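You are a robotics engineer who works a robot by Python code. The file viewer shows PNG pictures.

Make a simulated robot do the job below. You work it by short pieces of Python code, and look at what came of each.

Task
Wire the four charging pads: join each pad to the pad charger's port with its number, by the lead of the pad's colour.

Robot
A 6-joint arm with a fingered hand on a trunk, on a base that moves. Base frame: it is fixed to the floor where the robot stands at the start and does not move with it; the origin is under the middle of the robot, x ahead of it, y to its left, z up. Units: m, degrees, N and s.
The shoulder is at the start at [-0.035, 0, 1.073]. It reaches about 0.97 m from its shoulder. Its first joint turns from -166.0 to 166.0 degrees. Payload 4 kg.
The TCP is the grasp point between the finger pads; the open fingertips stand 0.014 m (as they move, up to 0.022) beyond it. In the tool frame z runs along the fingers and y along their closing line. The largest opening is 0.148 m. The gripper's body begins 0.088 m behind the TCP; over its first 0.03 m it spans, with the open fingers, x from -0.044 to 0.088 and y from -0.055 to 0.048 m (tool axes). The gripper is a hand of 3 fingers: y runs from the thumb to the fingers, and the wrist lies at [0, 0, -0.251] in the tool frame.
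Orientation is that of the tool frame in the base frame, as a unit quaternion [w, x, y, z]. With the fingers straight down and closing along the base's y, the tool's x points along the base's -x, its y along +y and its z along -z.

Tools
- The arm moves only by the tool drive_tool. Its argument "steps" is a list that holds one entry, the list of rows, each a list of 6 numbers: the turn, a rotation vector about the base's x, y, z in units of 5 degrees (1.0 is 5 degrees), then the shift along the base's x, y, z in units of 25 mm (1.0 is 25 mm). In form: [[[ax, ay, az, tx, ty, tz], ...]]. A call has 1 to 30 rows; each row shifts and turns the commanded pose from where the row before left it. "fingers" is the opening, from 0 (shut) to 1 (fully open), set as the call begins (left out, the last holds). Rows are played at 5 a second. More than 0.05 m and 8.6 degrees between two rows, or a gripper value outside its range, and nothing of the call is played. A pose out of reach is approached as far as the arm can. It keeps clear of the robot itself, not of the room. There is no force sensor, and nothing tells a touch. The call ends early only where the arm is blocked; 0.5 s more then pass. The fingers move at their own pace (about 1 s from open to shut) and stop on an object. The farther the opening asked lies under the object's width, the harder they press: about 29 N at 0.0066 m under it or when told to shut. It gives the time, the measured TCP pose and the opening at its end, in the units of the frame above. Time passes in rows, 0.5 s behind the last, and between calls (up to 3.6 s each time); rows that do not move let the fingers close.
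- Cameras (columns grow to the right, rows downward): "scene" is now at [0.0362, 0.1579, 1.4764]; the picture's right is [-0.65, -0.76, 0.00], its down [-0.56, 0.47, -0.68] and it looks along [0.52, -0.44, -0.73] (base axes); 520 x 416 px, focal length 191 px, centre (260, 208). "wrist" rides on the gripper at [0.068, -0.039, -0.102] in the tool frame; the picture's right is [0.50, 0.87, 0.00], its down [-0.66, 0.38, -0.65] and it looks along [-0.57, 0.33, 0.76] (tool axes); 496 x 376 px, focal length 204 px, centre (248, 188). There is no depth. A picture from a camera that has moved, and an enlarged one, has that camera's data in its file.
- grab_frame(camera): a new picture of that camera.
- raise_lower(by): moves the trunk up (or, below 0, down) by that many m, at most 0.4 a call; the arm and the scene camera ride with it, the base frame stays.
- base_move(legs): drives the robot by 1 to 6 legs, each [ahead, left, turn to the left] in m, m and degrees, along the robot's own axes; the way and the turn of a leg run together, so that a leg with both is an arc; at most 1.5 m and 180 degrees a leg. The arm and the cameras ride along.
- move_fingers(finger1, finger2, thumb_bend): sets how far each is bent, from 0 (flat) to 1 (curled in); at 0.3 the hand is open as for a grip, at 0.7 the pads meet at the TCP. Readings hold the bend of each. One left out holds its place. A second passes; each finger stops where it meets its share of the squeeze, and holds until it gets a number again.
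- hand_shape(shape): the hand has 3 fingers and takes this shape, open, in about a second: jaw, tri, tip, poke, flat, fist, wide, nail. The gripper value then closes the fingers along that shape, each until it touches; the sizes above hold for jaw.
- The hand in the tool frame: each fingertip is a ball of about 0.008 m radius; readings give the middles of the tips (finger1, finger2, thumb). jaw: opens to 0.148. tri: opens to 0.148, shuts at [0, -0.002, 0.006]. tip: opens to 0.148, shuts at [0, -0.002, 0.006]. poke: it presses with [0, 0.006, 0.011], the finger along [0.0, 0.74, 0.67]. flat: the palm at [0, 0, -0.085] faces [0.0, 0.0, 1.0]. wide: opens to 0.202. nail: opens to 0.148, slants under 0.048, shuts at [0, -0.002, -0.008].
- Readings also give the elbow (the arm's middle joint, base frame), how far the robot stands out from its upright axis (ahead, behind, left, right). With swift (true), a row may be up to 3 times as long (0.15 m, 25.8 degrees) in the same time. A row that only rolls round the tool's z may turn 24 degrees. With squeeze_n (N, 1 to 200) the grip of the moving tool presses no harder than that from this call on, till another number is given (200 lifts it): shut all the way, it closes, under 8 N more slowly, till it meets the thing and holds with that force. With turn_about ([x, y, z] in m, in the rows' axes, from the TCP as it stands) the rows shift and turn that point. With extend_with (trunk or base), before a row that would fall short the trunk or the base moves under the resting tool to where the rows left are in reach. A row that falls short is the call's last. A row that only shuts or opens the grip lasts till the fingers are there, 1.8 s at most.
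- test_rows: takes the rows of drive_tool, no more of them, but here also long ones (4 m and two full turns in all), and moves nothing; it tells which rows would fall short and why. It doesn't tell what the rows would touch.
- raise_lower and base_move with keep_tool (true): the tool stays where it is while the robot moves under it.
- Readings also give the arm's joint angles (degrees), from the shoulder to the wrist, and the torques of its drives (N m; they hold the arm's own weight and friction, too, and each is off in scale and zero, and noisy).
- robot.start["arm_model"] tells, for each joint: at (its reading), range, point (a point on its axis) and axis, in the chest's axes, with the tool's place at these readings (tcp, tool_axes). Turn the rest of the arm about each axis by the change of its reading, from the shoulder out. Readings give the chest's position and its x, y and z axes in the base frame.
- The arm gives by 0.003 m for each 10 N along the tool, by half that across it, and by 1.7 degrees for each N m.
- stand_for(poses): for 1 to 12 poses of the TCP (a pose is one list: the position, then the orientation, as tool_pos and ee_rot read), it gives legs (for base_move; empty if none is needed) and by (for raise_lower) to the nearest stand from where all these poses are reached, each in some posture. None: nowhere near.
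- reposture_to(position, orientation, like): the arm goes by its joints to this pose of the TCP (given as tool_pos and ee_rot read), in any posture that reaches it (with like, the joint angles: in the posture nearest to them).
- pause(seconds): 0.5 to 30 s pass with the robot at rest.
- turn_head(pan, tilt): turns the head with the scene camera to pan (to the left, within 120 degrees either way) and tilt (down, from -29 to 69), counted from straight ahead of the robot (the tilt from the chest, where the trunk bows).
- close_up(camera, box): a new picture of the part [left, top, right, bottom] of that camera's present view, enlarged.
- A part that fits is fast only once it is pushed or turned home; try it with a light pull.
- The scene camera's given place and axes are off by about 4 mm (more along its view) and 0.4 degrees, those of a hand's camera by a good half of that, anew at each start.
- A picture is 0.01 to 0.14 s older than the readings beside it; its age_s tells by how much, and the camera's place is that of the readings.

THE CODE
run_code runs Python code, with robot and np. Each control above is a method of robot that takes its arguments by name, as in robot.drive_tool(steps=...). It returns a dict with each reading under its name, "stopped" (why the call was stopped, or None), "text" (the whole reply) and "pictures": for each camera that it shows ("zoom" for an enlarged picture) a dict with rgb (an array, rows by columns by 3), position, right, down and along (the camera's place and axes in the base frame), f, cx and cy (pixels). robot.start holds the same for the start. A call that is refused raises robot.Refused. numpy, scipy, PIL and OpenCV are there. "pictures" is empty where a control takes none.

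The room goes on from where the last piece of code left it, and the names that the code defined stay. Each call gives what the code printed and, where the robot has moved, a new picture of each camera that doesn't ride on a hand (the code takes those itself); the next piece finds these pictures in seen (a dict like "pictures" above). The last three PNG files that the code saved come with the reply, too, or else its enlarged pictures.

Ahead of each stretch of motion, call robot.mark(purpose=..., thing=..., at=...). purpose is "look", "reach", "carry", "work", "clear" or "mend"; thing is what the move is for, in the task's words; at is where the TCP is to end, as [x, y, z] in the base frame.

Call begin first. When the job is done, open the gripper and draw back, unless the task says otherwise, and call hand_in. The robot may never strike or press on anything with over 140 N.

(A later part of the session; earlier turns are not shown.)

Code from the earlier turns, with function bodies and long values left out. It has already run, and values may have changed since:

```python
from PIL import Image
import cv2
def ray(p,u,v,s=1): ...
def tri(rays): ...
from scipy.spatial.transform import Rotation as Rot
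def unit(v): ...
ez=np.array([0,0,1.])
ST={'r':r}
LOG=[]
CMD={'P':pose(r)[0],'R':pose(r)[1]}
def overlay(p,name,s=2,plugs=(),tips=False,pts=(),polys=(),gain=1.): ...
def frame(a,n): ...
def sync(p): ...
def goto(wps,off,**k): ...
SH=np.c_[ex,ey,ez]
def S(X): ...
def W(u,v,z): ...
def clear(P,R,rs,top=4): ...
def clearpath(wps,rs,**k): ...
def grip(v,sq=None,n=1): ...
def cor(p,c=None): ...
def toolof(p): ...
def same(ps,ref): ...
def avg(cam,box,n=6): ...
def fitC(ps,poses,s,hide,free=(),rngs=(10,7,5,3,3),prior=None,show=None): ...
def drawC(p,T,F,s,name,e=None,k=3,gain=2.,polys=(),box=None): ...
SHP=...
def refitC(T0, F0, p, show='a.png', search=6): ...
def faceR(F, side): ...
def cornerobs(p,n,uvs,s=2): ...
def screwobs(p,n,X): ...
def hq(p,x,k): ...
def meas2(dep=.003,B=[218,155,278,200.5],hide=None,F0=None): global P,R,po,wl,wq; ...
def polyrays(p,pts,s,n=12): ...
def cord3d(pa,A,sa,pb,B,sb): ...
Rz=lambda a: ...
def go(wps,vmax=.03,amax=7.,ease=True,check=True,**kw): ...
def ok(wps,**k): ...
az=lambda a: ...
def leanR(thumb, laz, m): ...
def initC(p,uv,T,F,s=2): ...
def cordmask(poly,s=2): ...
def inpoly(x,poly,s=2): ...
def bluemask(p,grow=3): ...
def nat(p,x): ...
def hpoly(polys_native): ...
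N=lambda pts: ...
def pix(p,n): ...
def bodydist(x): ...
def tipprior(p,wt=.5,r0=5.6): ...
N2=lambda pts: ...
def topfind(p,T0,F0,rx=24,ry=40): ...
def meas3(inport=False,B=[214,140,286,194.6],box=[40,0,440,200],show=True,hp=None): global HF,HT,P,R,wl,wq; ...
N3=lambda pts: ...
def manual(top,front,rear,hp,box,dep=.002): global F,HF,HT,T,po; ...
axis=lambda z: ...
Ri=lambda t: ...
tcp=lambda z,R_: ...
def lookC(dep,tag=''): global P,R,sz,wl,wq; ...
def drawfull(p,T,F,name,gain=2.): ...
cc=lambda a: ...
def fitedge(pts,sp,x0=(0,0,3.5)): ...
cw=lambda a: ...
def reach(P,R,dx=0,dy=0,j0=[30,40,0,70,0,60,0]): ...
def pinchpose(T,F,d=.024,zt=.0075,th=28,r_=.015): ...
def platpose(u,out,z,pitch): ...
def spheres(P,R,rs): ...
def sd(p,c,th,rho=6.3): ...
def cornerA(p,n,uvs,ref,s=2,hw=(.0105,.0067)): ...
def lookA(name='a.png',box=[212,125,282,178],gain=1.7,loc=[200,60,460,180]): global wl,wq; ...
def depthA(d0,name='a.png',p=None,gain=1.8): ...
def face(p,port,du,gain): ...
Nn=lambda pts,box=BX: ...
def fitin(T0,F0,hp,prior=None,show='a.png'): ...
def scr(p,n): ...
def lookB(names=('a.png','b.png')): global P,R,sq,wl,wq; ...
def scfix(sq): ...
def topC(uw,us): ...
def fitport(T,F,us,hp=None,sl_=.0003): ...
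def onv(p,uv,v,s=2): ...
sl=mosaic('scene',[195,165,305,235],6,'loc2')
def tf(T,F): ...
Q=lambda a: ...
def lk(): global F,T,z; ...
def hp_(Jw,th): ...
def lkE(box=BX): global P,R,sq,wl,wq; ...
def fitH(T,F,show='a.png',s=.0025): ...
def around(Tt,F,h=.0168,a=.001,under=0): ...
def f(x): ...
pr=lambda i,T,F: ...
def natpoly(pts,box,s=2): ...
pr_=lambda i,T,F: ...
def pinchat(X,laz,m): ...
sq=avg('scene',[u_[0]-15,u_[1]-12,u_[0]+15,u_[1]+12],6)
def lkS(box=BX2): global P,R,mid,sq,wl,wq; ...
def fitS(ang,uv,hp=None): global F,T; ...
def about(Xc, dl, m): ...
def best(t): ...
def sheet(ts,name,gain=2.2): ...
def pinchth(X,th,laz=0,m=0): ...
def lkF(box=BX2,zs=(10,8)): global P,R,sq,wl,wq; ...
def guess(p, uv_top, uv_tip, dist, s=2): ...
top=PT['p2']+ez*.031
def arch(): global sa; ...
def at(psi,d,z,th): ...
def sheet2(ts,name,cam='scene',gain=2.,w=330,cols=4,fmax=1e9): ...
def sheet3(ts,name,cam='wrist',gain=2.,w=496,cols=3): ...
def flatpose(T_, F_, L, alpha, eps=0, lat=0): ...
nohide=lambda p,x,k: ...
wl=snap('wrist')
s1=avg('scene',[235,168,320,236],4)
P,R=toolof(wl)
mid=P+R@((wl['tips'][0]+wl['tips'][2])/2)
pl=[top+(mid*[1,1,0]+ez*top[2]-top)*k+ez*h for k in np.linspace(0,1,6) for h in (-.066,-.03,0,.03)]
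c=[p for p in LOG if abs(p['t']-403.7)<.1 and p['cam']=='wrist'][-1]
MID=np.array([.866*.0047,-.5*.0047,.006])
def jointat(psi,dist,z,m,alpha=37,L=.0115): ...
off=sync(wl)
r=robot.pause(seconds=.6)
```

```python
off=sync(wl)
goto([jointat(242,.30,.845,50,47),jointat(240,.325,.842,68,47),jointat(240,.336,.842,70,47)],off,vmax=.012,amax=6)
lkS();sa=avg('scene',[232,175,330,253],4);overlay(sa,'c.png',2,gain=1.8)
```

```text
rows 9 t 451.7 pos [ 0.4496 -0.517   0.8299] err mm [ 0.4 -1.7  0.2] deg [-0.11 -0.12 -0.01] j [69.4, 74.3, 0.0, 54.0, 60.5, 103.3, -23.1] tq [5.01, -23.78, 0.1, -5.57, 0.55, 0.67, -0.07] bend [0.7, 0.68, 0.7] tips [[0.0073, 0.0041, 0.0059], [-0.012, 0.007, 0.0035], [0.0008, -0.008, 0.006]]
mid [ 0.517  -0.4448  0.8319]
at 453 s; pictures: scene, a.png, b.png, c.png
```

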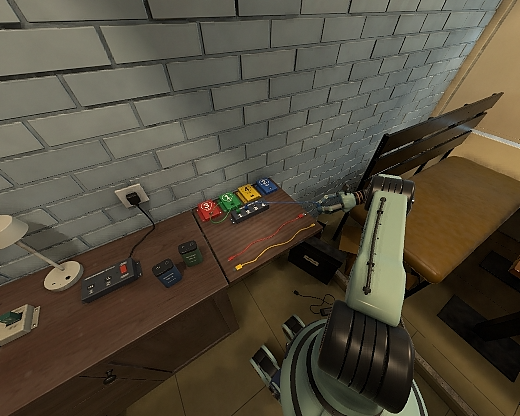

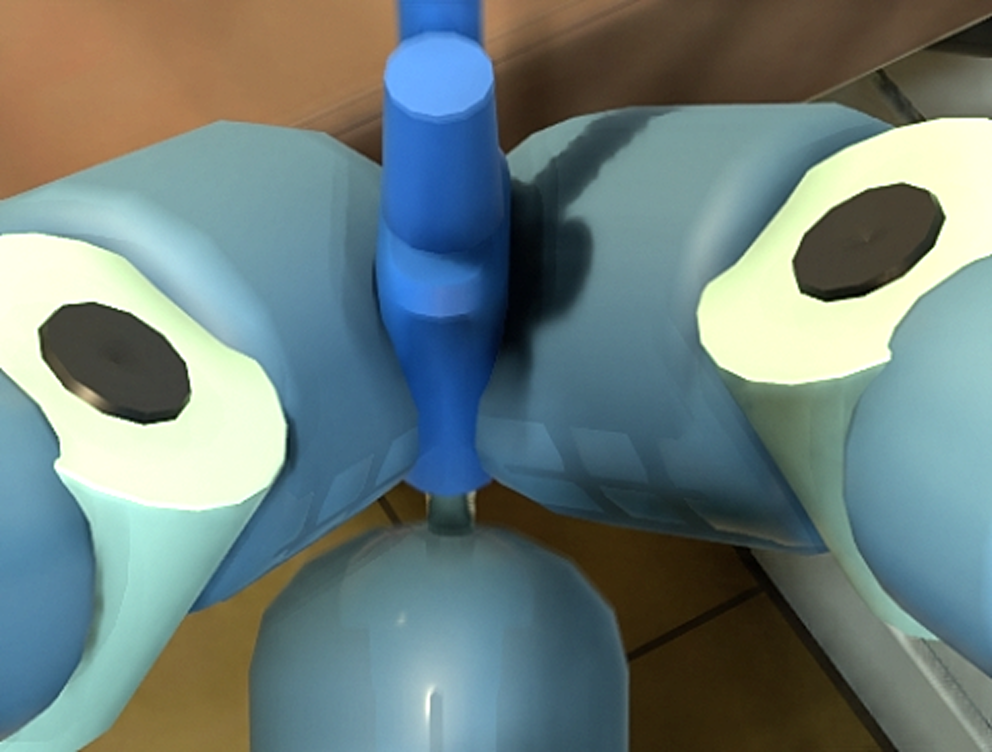

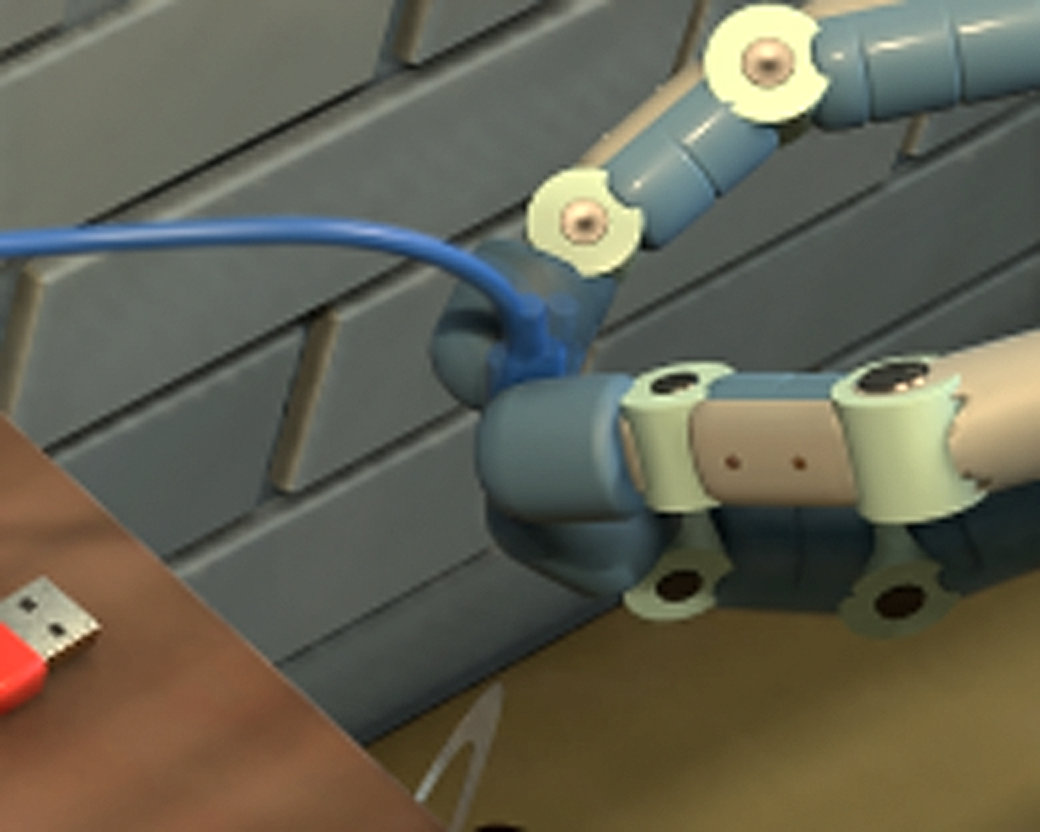

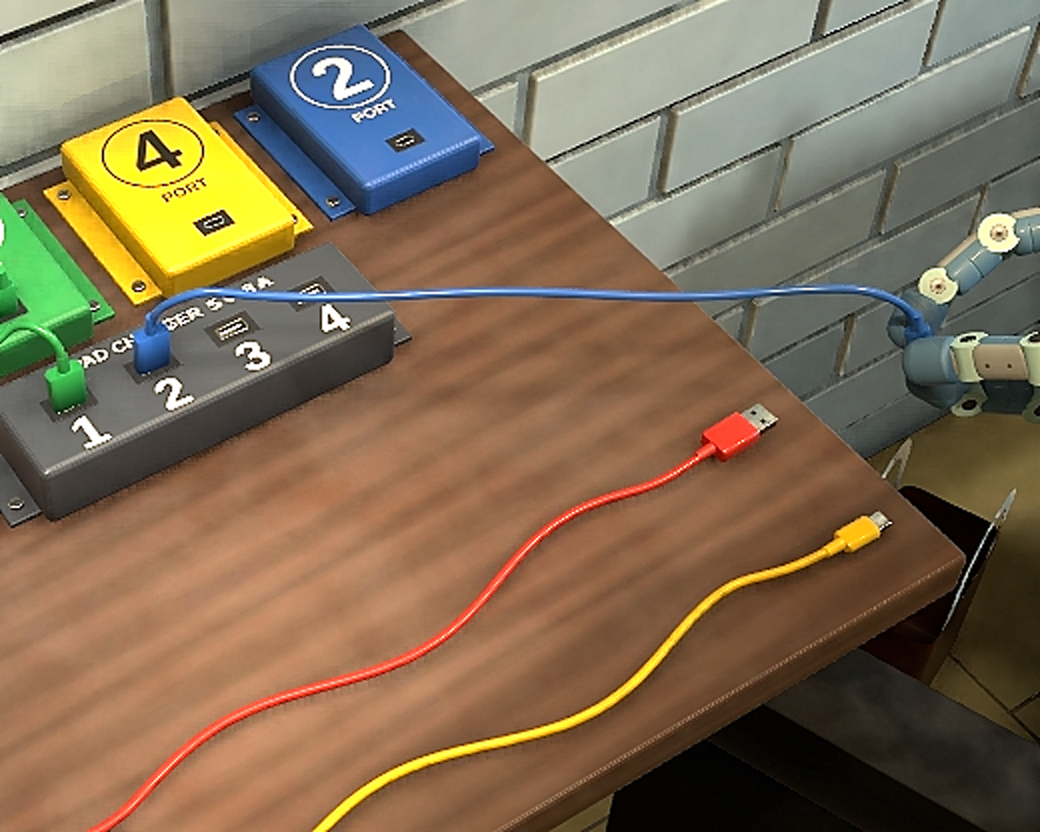

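```python
go([(CMD['P']+az(240)*.010,CMD['R'])],vmax=.004)
lkS();sa=avg('scene',[232,175,330,253],2);overlay(sa,'c.png',2,gain=1.8)
```

```text
rows 3 t 457.8 pos [ 0.4433 -0.5232  0.8296] err mm [ 0.2  0.  -0.1] deg [-0.11 -0.12 -0.01] j [70.1, 75.4, 0.0, 51.8, 60.3, 104.3, -22.3] tq [4.94, -24.41, 0.05, -5.51, 0.52, 0.58, -0.01] bend [0.7, 0.68, 0.7] tips [[0.0079, 0.0051, 0.0064], [-0.012, 0.007, 0.0035], [0.0001, -0.0076, 0.0044]]
mid [ 0.5136 -0.455   0.8317]
at 459 s; pictures: scene, a.png, b.png, c.png
```

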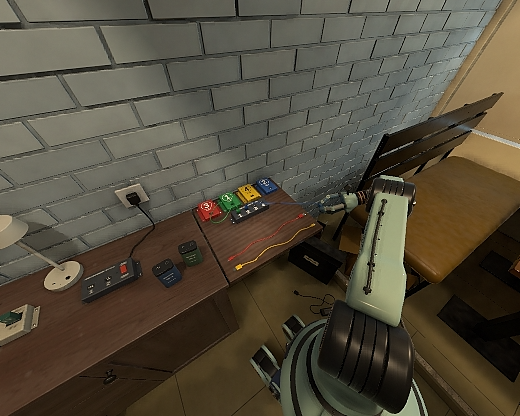

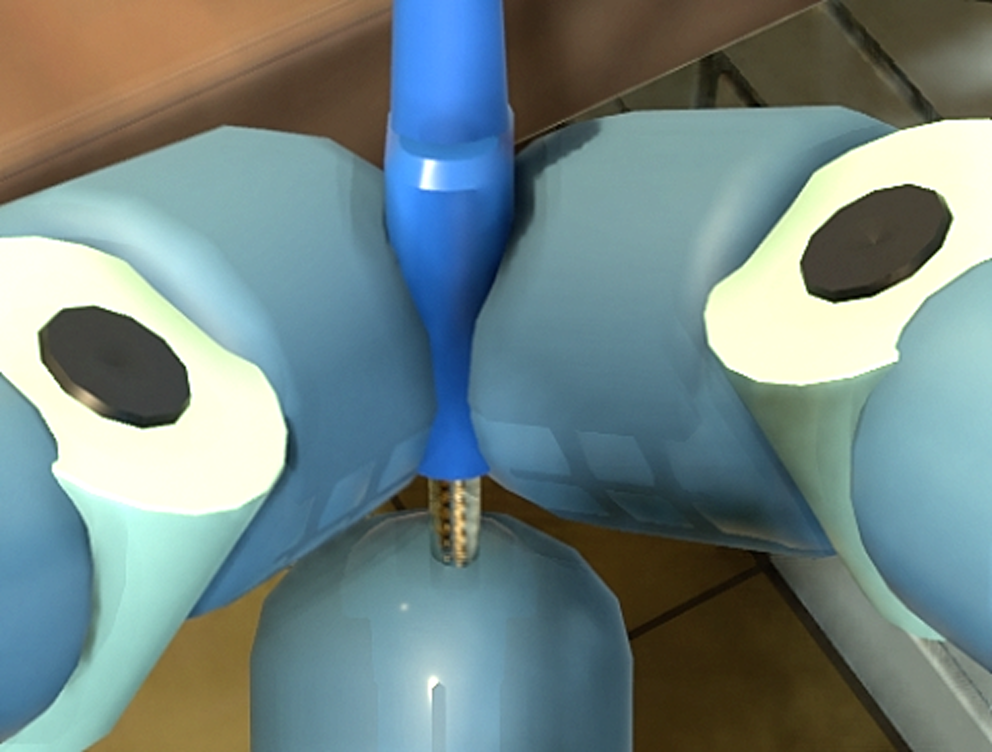

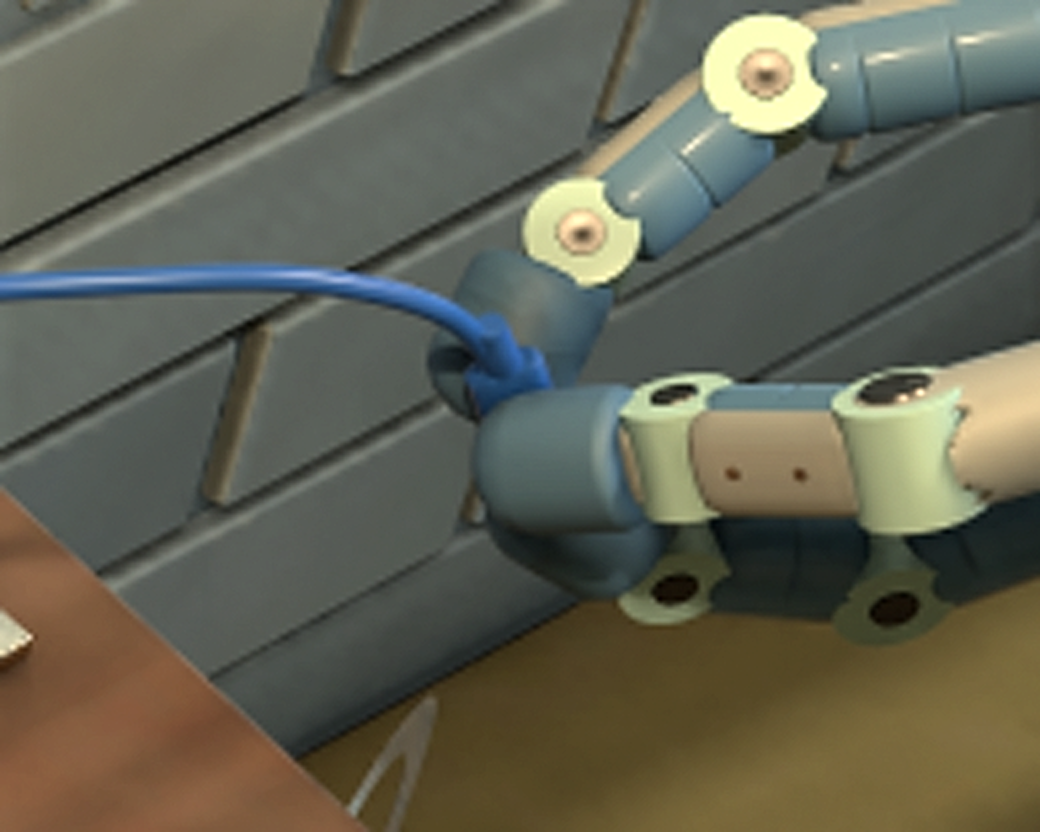

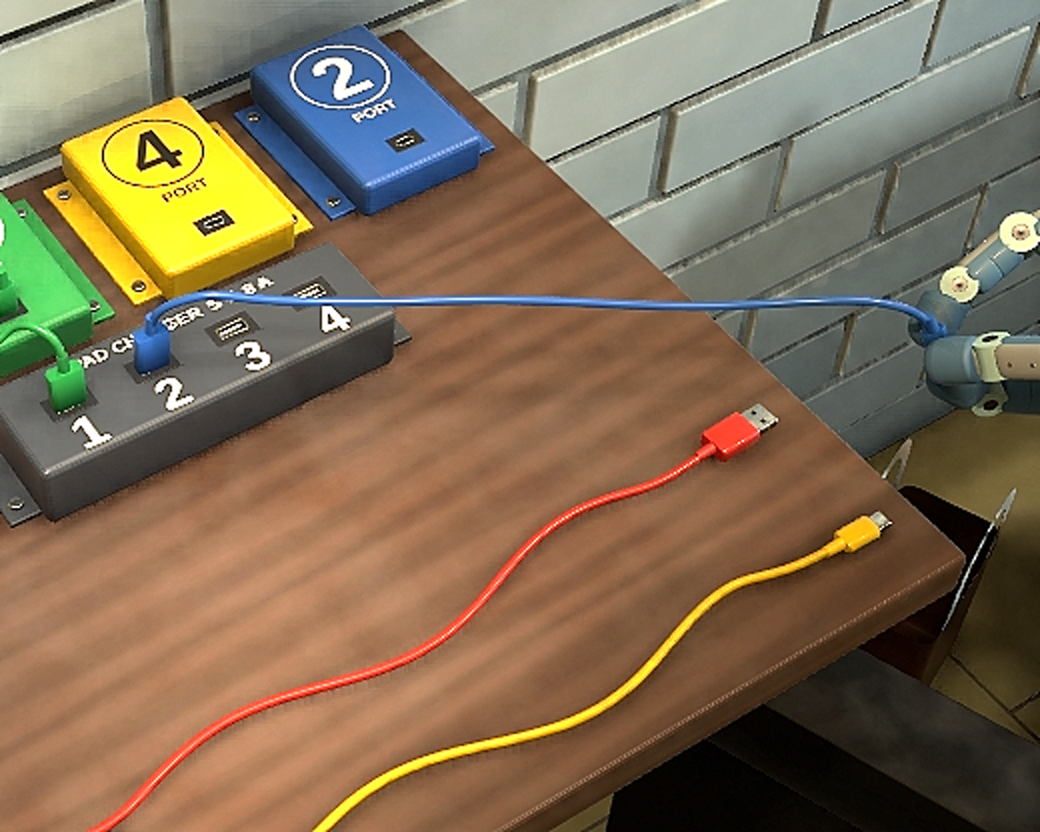

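```python
for p in LOG:
    if p['cam']=='scene' and (74<p['t']<116 or 203<p['t']<282): print(round(p['t'],1),p['rgb'].shape[:2],round(p['f']),end=' | ')
def sheet4(t0,t1,name,w=350,cols=4,fmax=1300):
    ims=[];seen_=set()
    for p in LOG:
        if p['cam']=='scene' and t0<p['t']<t1 and 300<p['f']<=fmax and (round(p['t'],1)) not in seen_:
            seen_.add(round(p['t'],1))
            im=cv2.resize(np.clip(p['rgb']*1.8,0,255).astype(np.uint8),(w,int(w*.8)),interpolation=cv2.INTER_AREA);cv2.putText(im,'%.1f'%p['t'],(5,20),0,.6,(255,255,0),2);ims.append(im)
    while len(ims)%cols: ims.append(ims[0]*0)
    Image.fromarray(np.vstack([np.hstack(ims[i:i+cols]) for i in range(0,len(ims),cols)])).save(name)
sheet4(74,116,'a.png',w=500,cols=3);sheet4(203,282,'b.png',w=500,cols=3)
```

```text
81.3 (416, 520) 191 | 81.3 (825, 800) 954 | 81.3 (416, 520) 3054 | 81.3 (416, 520) 191 | 81.3 (300, 300) 1145 | 91.5 (416, 520) 191 | 91.5 (725, 800) 954 | 92.8 (416, 520) 3054 | 92.8 (416, 520) 191 | 92.8 (216, 264) 1145 | 92.8 (240, 270) 3054 | 92.8 (416, 520) 3054 | 92.8 (416, 520) 3054 | 92.8 (416, 520) 3054 | 92.8 (416, 520) 3054 | 99.2 (416, 520) 3054 | 99.2 (416, 520) 191 | 99.2 (216, 264) 1145 | 103.7 (416, 520) 191 | 103.7 (725, 800) 954 | 105.8 (416, 520) 191 | 105.8 (725, 800) 954 | 109.1 (416, 520) 3054 | 109.1 (416, 520) 191 | 109.1 (416, 520) 1805 | 109.1 (416, 520) 3054 | 114.2 (416, 520) 191 | 114.2 (416, 520) 2482 | 115.3 (416, 520) 191 | 115.3 (416, 520) 2482 | 203.1 (416, 520) 191 | 203.1 (416, 520) 3054 | 205.0 (416, 520) 191 | 205.0 (416, 520) 3054 | 205.0 (416, 520) 1241 | 205.0 (416, 520) 191 | 205.0 (416, 520) 191 | 205.0 (960, 960) 573 | 209.4 (416, 520) 191 | 209.4 (416, 520) 1891 | 210.4 (416, 520) 1891 | 215.9 (416, 520) 1891 | 217.6 (416, 520) 1891 | 222.5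 (416, 520) 191 | 222.5 (720, 900) 1145 | 224.6 (416, 520) 1891 | 224.6 (416, 520) 191 | 224.6 (720, 900) 1145 | 224.6 (416, 520) 1891 | 227.3 (416, 520) 191 | 227.3 (720, 900) 1145 | 227.3 (416, 520) 1891 | 229.2 (416, 520) 191 | 229.2 (720, 900) 1145 | 229.2 (416, 520) 1891 | 234.6 (416, 520) 1891 | 241.7 (416, 520) 191 | 241.7 (720, 900) 859 | 246.5 (416, 520) 191 | 246.5 (720, 900) 859 | 250.2 (416, 520) 191 | 250.2 (660, 840) 1145 | 250.2 (416, 520) 191 | 250.2 (416, 520) 2482 | 251.8 (416, 520) 191 | 251.8 (416, 520) 3054 | 254.2 (416, 520) 191 | 254.2 (416, 520) 3054 | 255.3 (416, 520) 3054 | 257.8 (416, 520) 3054 | 259.0 (416, 520) 3054 | 260.1 (416, 520) 3054 | 263.1 (416, 520) 3054 | 263.1 (416, 520) 2482 | 265.8 (416, 520) 2482 | 265.8 (416, 520) 191 | 265.8 (540, 720) 1145 | 278.5 (416, 520) 2482 | 280.9 (416, 520) 191 | 280.9 (540, 720) 1145 | 280.9 (416, 520) 3054 | 280.9 (416, 520) 191 | 280.9 (390, 660) 1145 |
at 459 s; pictures: a.png, b.png
```

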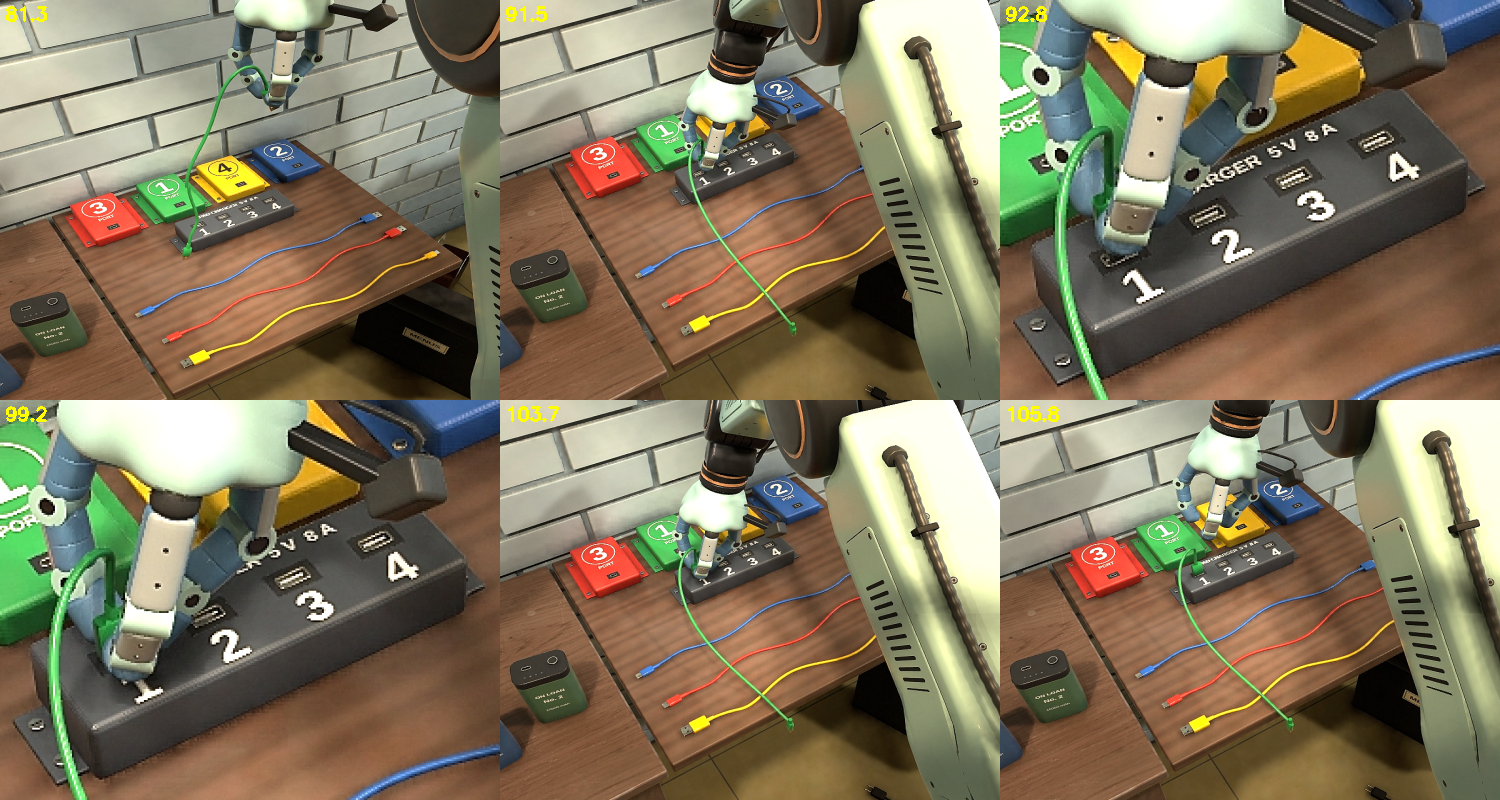

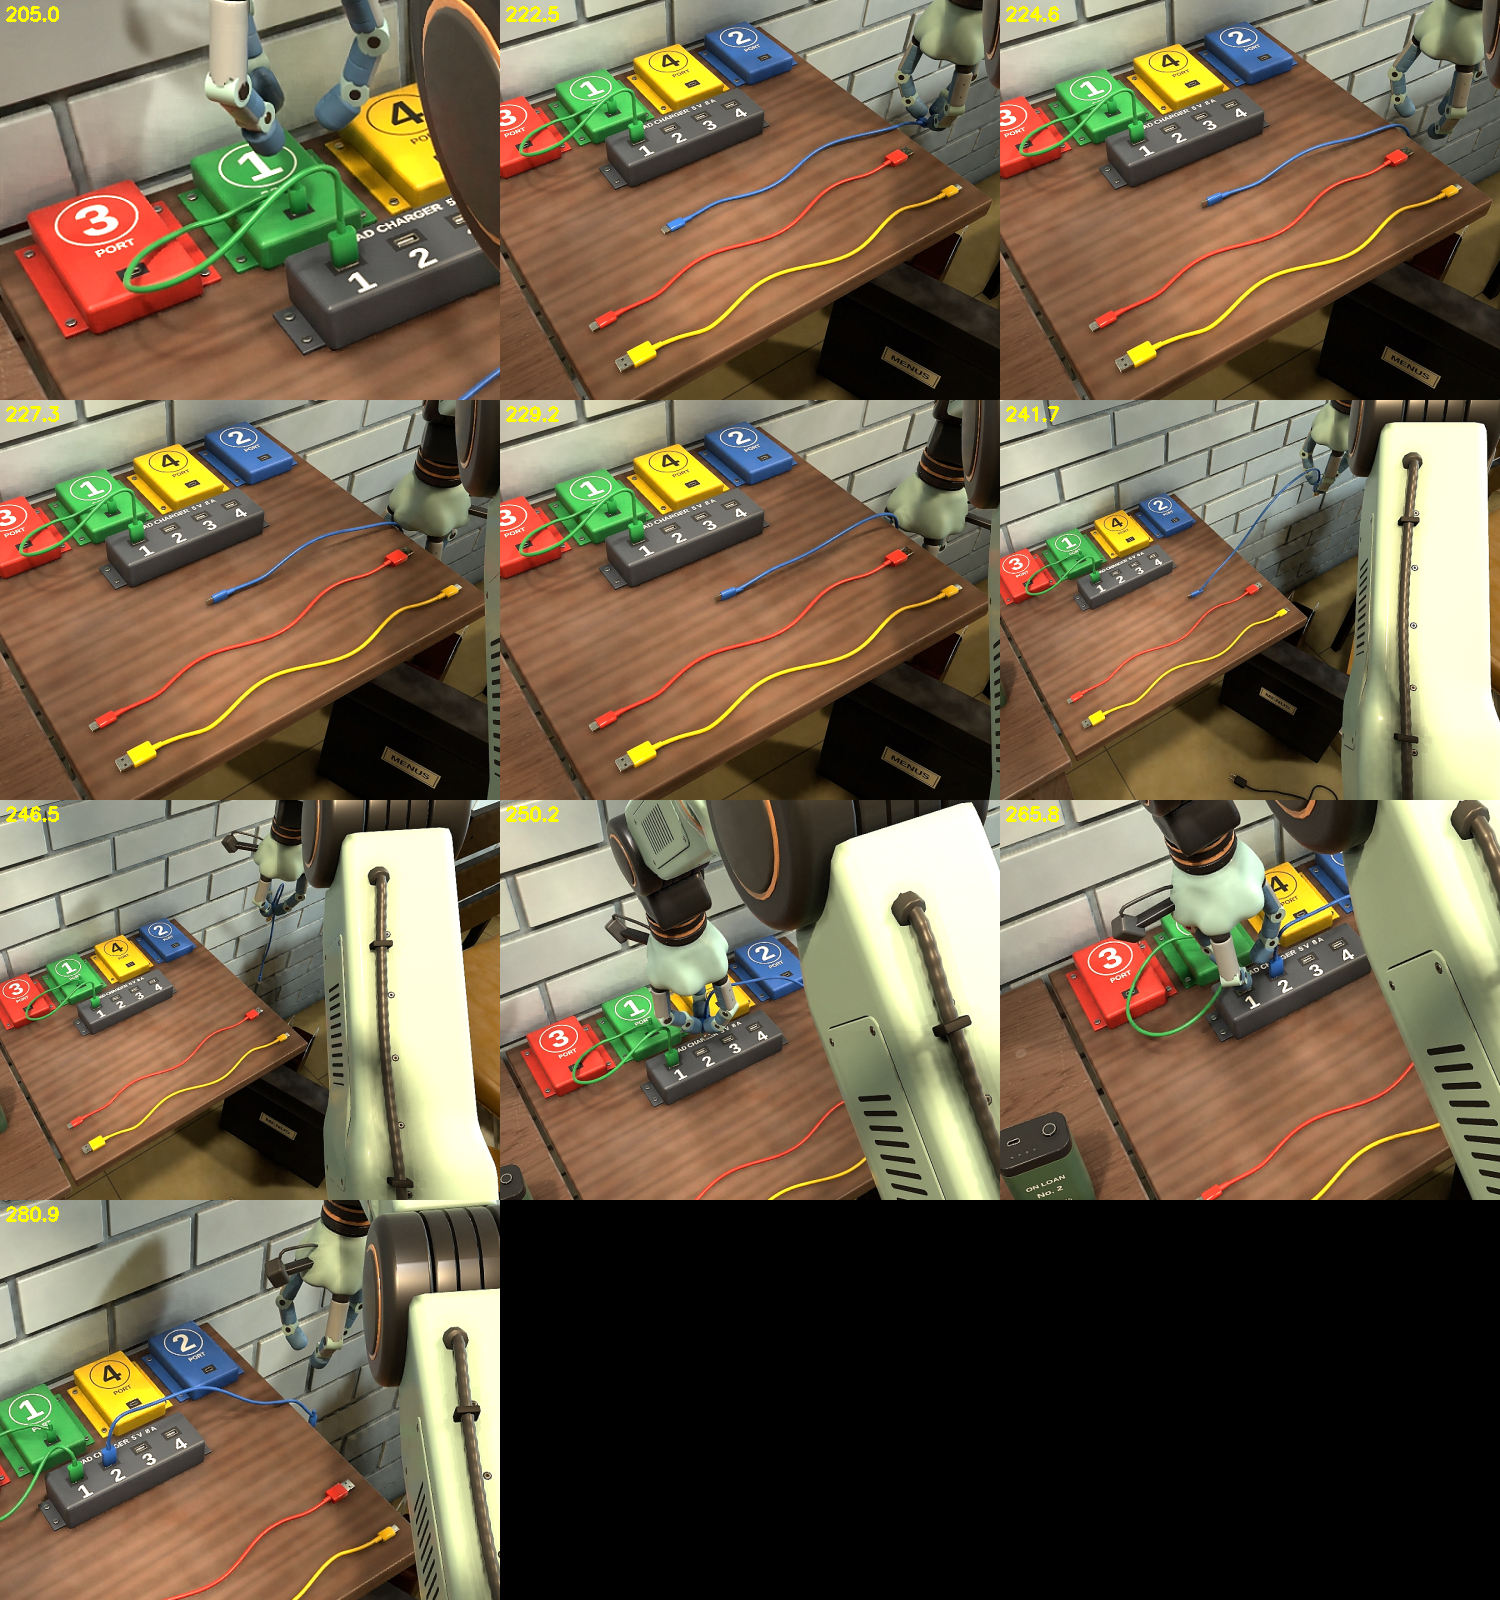

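```python
def getp(t,f,cam='scene'): return [p for p in LOG if p['cam']==cam and abs(p['t']-t)<.06 and abs(p['f']-f)<3][-1]
def cr(p,cx,cy,h,gain=1.8):
    im=p['rgb'];H,W_=im.shape[:2];x=int(cx*W_);y=int(cy*H);return cv2.resize(np.clip(im[max(0,y-h):y+h,max(0,x-h):x+h]*gain,0,255).astype(np.uint8),(450,450),interpolation=cv2.INTER_CUBIC)
ims=[cr(getp(81.3,954),188/500,248/400,40),cr(getp(91.5,954),292/500,326/400,40),cr(getp(224.6,1145),215/500,198/400,50),cr(getp(229.2,1145),225/500,195/400,50),cr(getp(241.7,859),197/500,192/400,40),cr(getp(246.5,859),262/500,180/400,40)]
Image.fromarray(np.vstack([np.hstack(ims[:3]),np.hstack(ims[3:])])).save('a.png')
ims=[cv2.resize(np.clip(p['rgb']*1.8,0,255).astype(np.uint8),(520,416)) for p in LOG if p['cam']=='scene' and (abs(p['t']-81.3)<.06 or abs(p['t']-109.1)<.06 or abs(p['t']-114.2)<.06) and p['f']>1100]
while len(ims)%3: ims.append(ims[0]*0)
Image.fromarray(np.vstack([np.hstack(ims[i:i+3]) for i in range(0,len(ims),3)])).save('b.png')
```

```text
at 459 s; pictures: a.png, b.png
```

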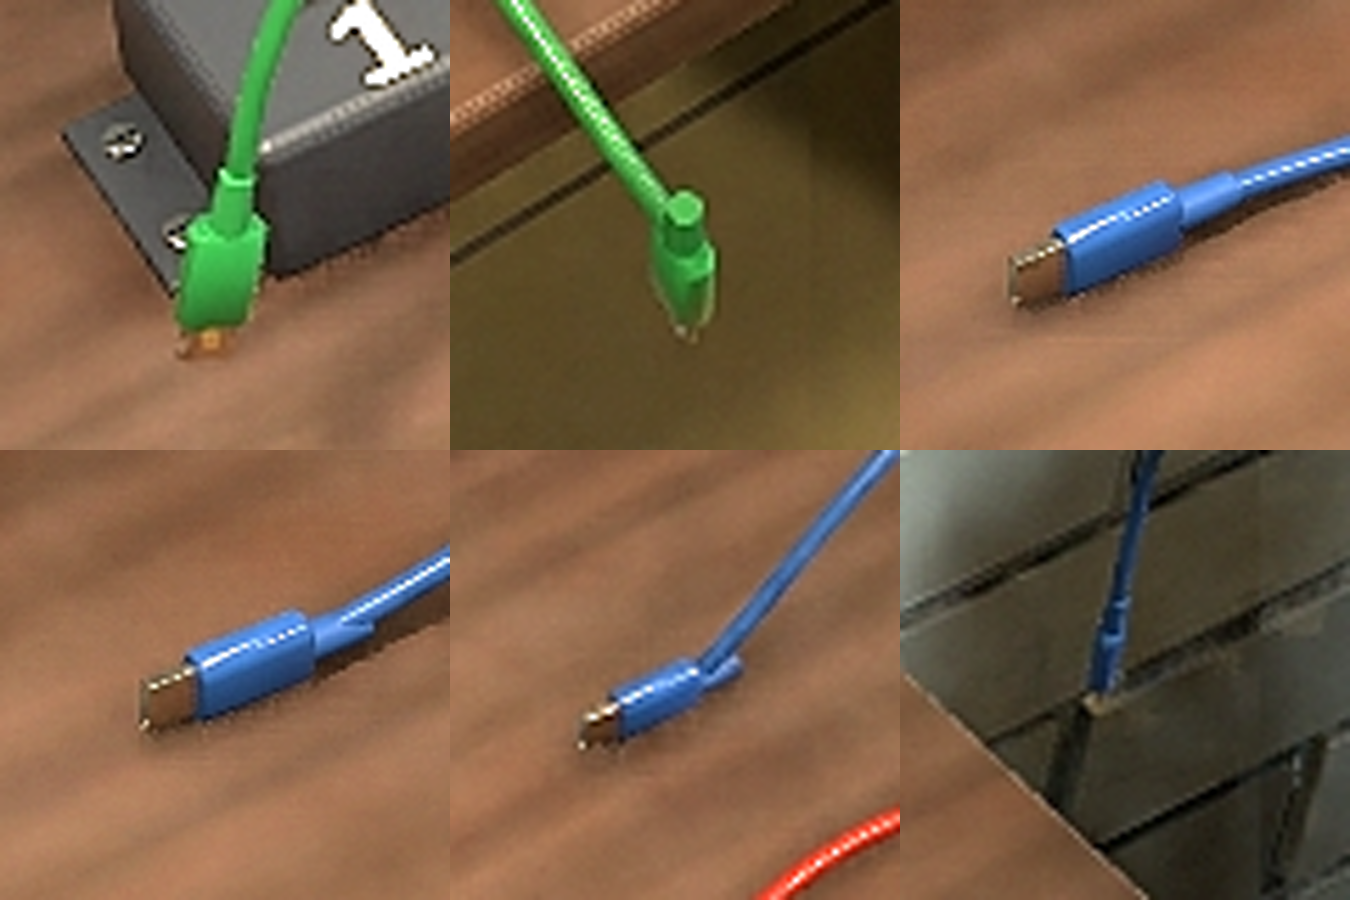

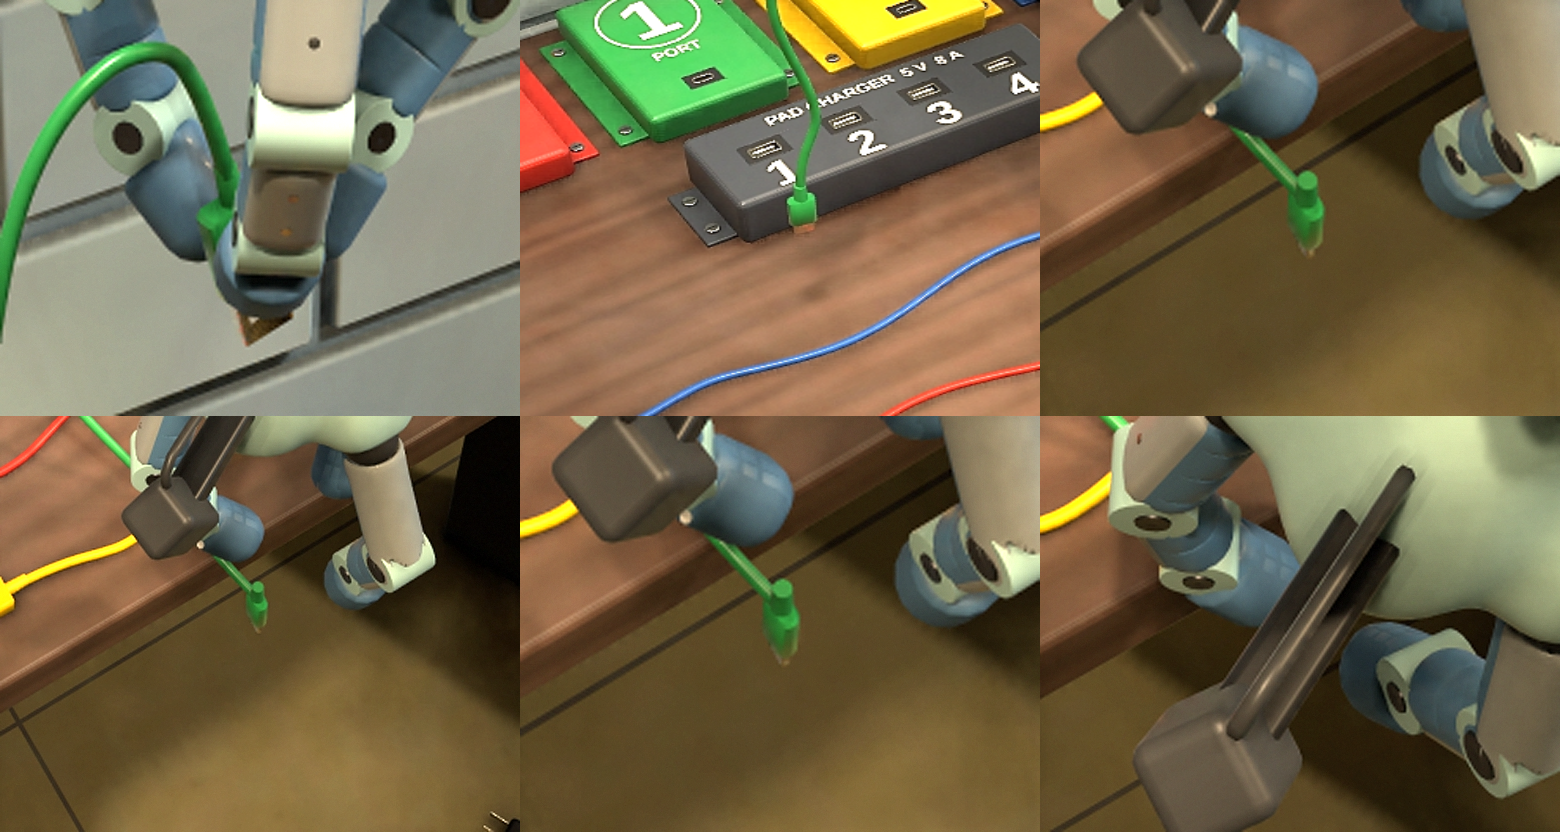

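```python
off=sync(wl)
wps=[jointat(246,.335,.825,50,95),jointat(251,.335,.792,25,95)]
print(clearpath(wps,[.02]*3,vmax=.012,amax=7),S(wps[-1][0]))
robot.mark(purpose='mend',thing='blue lead, small plug',at=wps[-1][0].tolist())
goto(wps,off,vmax=.012,amax=7)
grip(.2,10,3)
Pn=S(CMD['P']);go([(CMD['P']+az(251)*.008+ez*.004,CMD['R']),(CMD['P']+az(251)*.0+ez*.032,leanR(131,251,3))],vmax=.012,amax=7)
r=robot.pause(seconds=1);ST['r']=r
lkF([200,70,320,161],(15,12))
```

```text
[(np.float64(44.6), 'tip2', 'shelf', 0), (np.float64(45.9), 'tip2', 'shelf', 1), (np.float64(48.2), 'tip2', 'shelf', 2)] [ 0.5711 -0.4853  0.7912]
rows 8 t 461.4 pos [ 0.499  -0.558   0.7916] err mm [-1.7 -1.7  0.3] deg [-0.3  -0.08  0.37] j [57.6, 63.5, 0.0, 53.7, 30.5, 74.2, -14.6] tq [4.12, -24.55, 0.29, -6.53, 0.28, 0.11, -0.04] bend [0.69, 0.68, 0.7] tips [[0.0079, 0.0051, 0.0064], [-0.012, 0.007, 0.0035], [0.001, -0.0084, 0.0061]]
None t 462.7 pos [0.499, -0.5578, 0.7916] width 0.0286 bend [0.62, 0.62, 0.62] tips [[0.0185, 0.0104, 0.0062], [-0.0198, 0.011, 0.0067], [0.0002, -0.0227, 0.0061]] tq [4.29, -24.48, 0.03, -6.51, 0.32, 0.25, 0.04]
rows 5 t 464.2 pos [ 0.5013 -0.5588  0.8226] err mm [ 0.6 -2.5 -0.7] deg [-0.08 -0.15 -0.1 ] j [51.1, 49.9, 0.0, 70.6, 12.7, 55.0, -1.5] tq [4.23, -23.13, 0.36, -6.44, 0.17, -0.08, -0.03] bend [0.62, 0.62, 0.62] tips [[0.0187, 0.0106, 0.0059], [-0.0198, 0.011, 0.0067], [0.0002, -0.0227, 0.0061]]
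tcp [ 0.5709 -0.4847  0.8211]
at 465 s; pictures: scene, a.png, b.png, c.png
```

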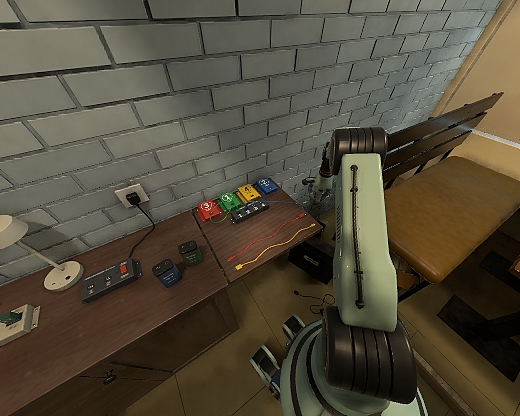

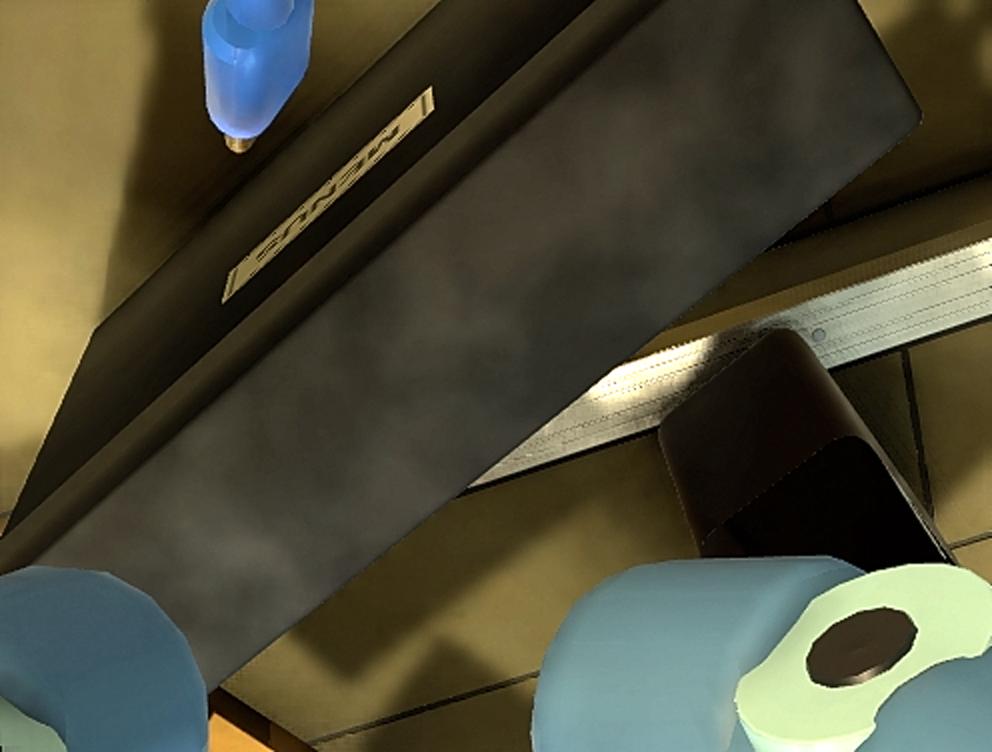

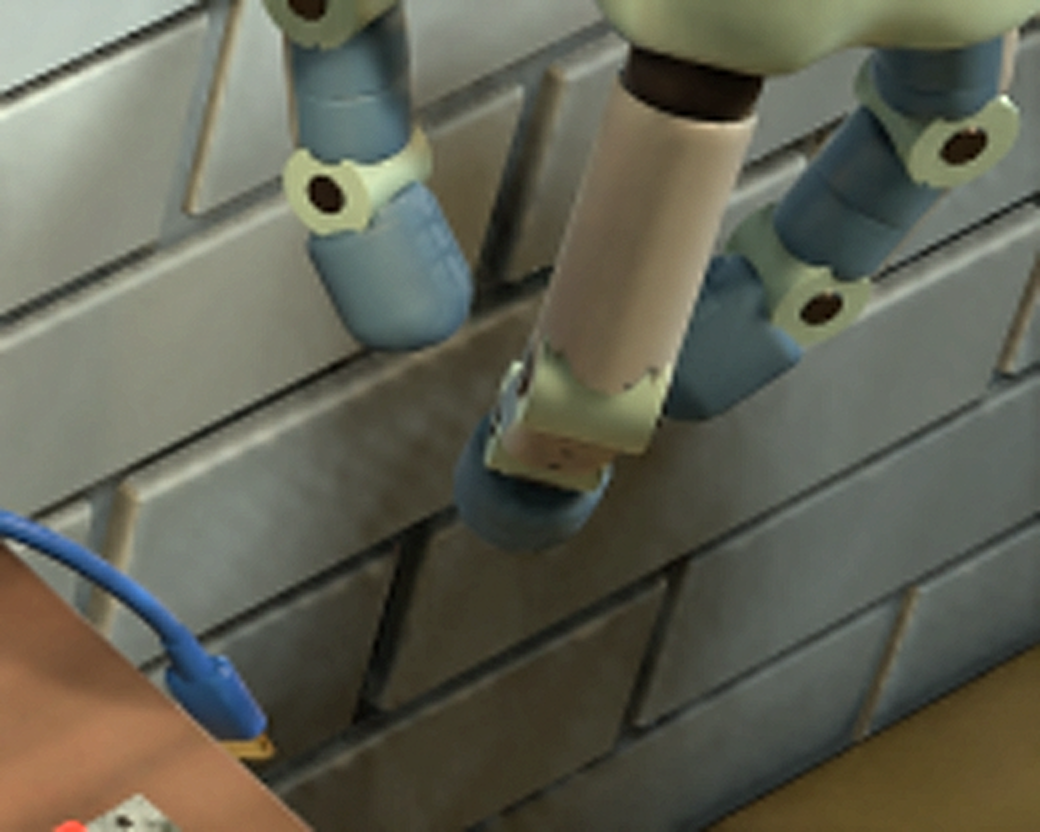

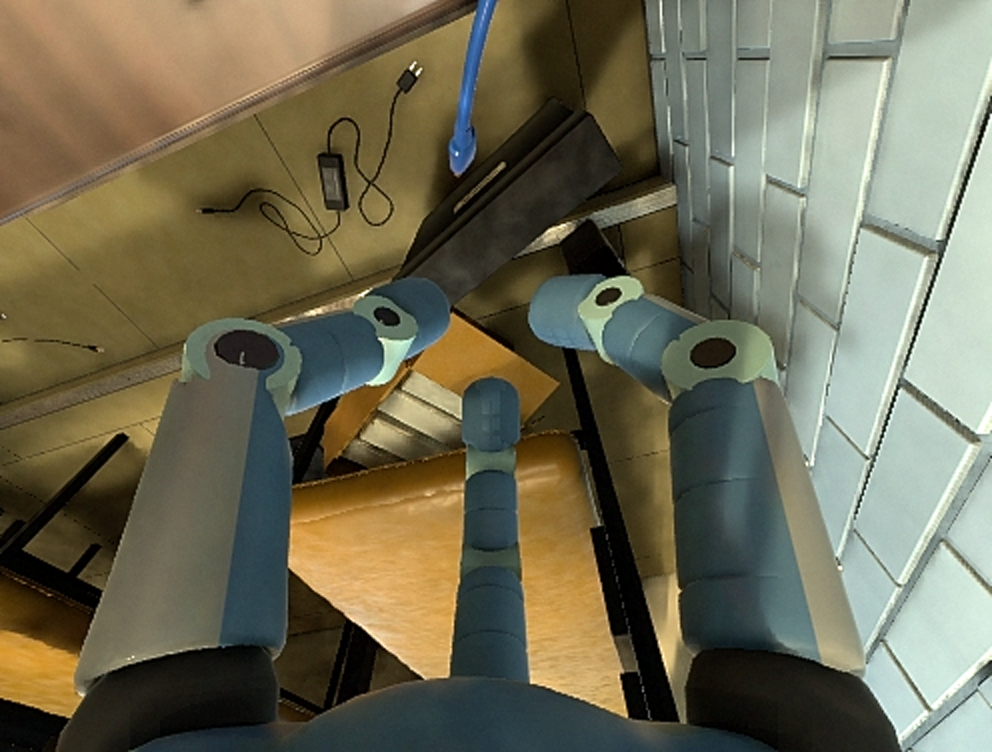

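```python
wq=avg('wrist',[205,50,259,91],6);same([wq],wl);overlay(wq,'b.png',2,gain=1.5)
c_=cor(wq)
Xa,e1=tri([ray(cor(wl),465,122,2),ray(cor(sq),172,632,2)]);Xb,e2=tri([ray(cor(wl),460,170,2),ray(cor(sq),250,752,2)]);print(S(Xa),S(Xb),e1,e2,np.linalg.norm(Xa-Xb),S(unit(Xb-Xa)))
a0=unit(Xb-Xa)
n0=Rot.from_rotvec(a0*np.radians(20)).as_matrix()@unit(np.cross(a0,ez))
(po,),_=fitC([wq],[(Xa+a0*.0327,frame(a0,n0))],SHP,nohide,rngs=(20,14,10,7,5,3),show=['a.png']);TC,FC=po;print(S(TC),(SH.T@FC).round(2).tolist())
drawC(sq,TC,FC,SHP,'c.png',k=4,gain=2.2)
```

```text
[ 0.5818 -0.4283  0.7833] [ 0.5723 -0.4435  0.7553] [0.0006474961052998378, 0.0006474961052996987] [0.0001467536897363722, 0.0001467536897363361] 0.03323413288779259 [-0.2857 -0.4569 -0.8424]
med res 0.24 n 443 {}
[ 0.573  -0.4434  0.753 ] [[-0.78, -0.58, -0.25], [-0.43, 0.78, -0.46], [0.46, -0.25, -0.85]]
at 465 s; pictures: b.png, a.png, c.png
```

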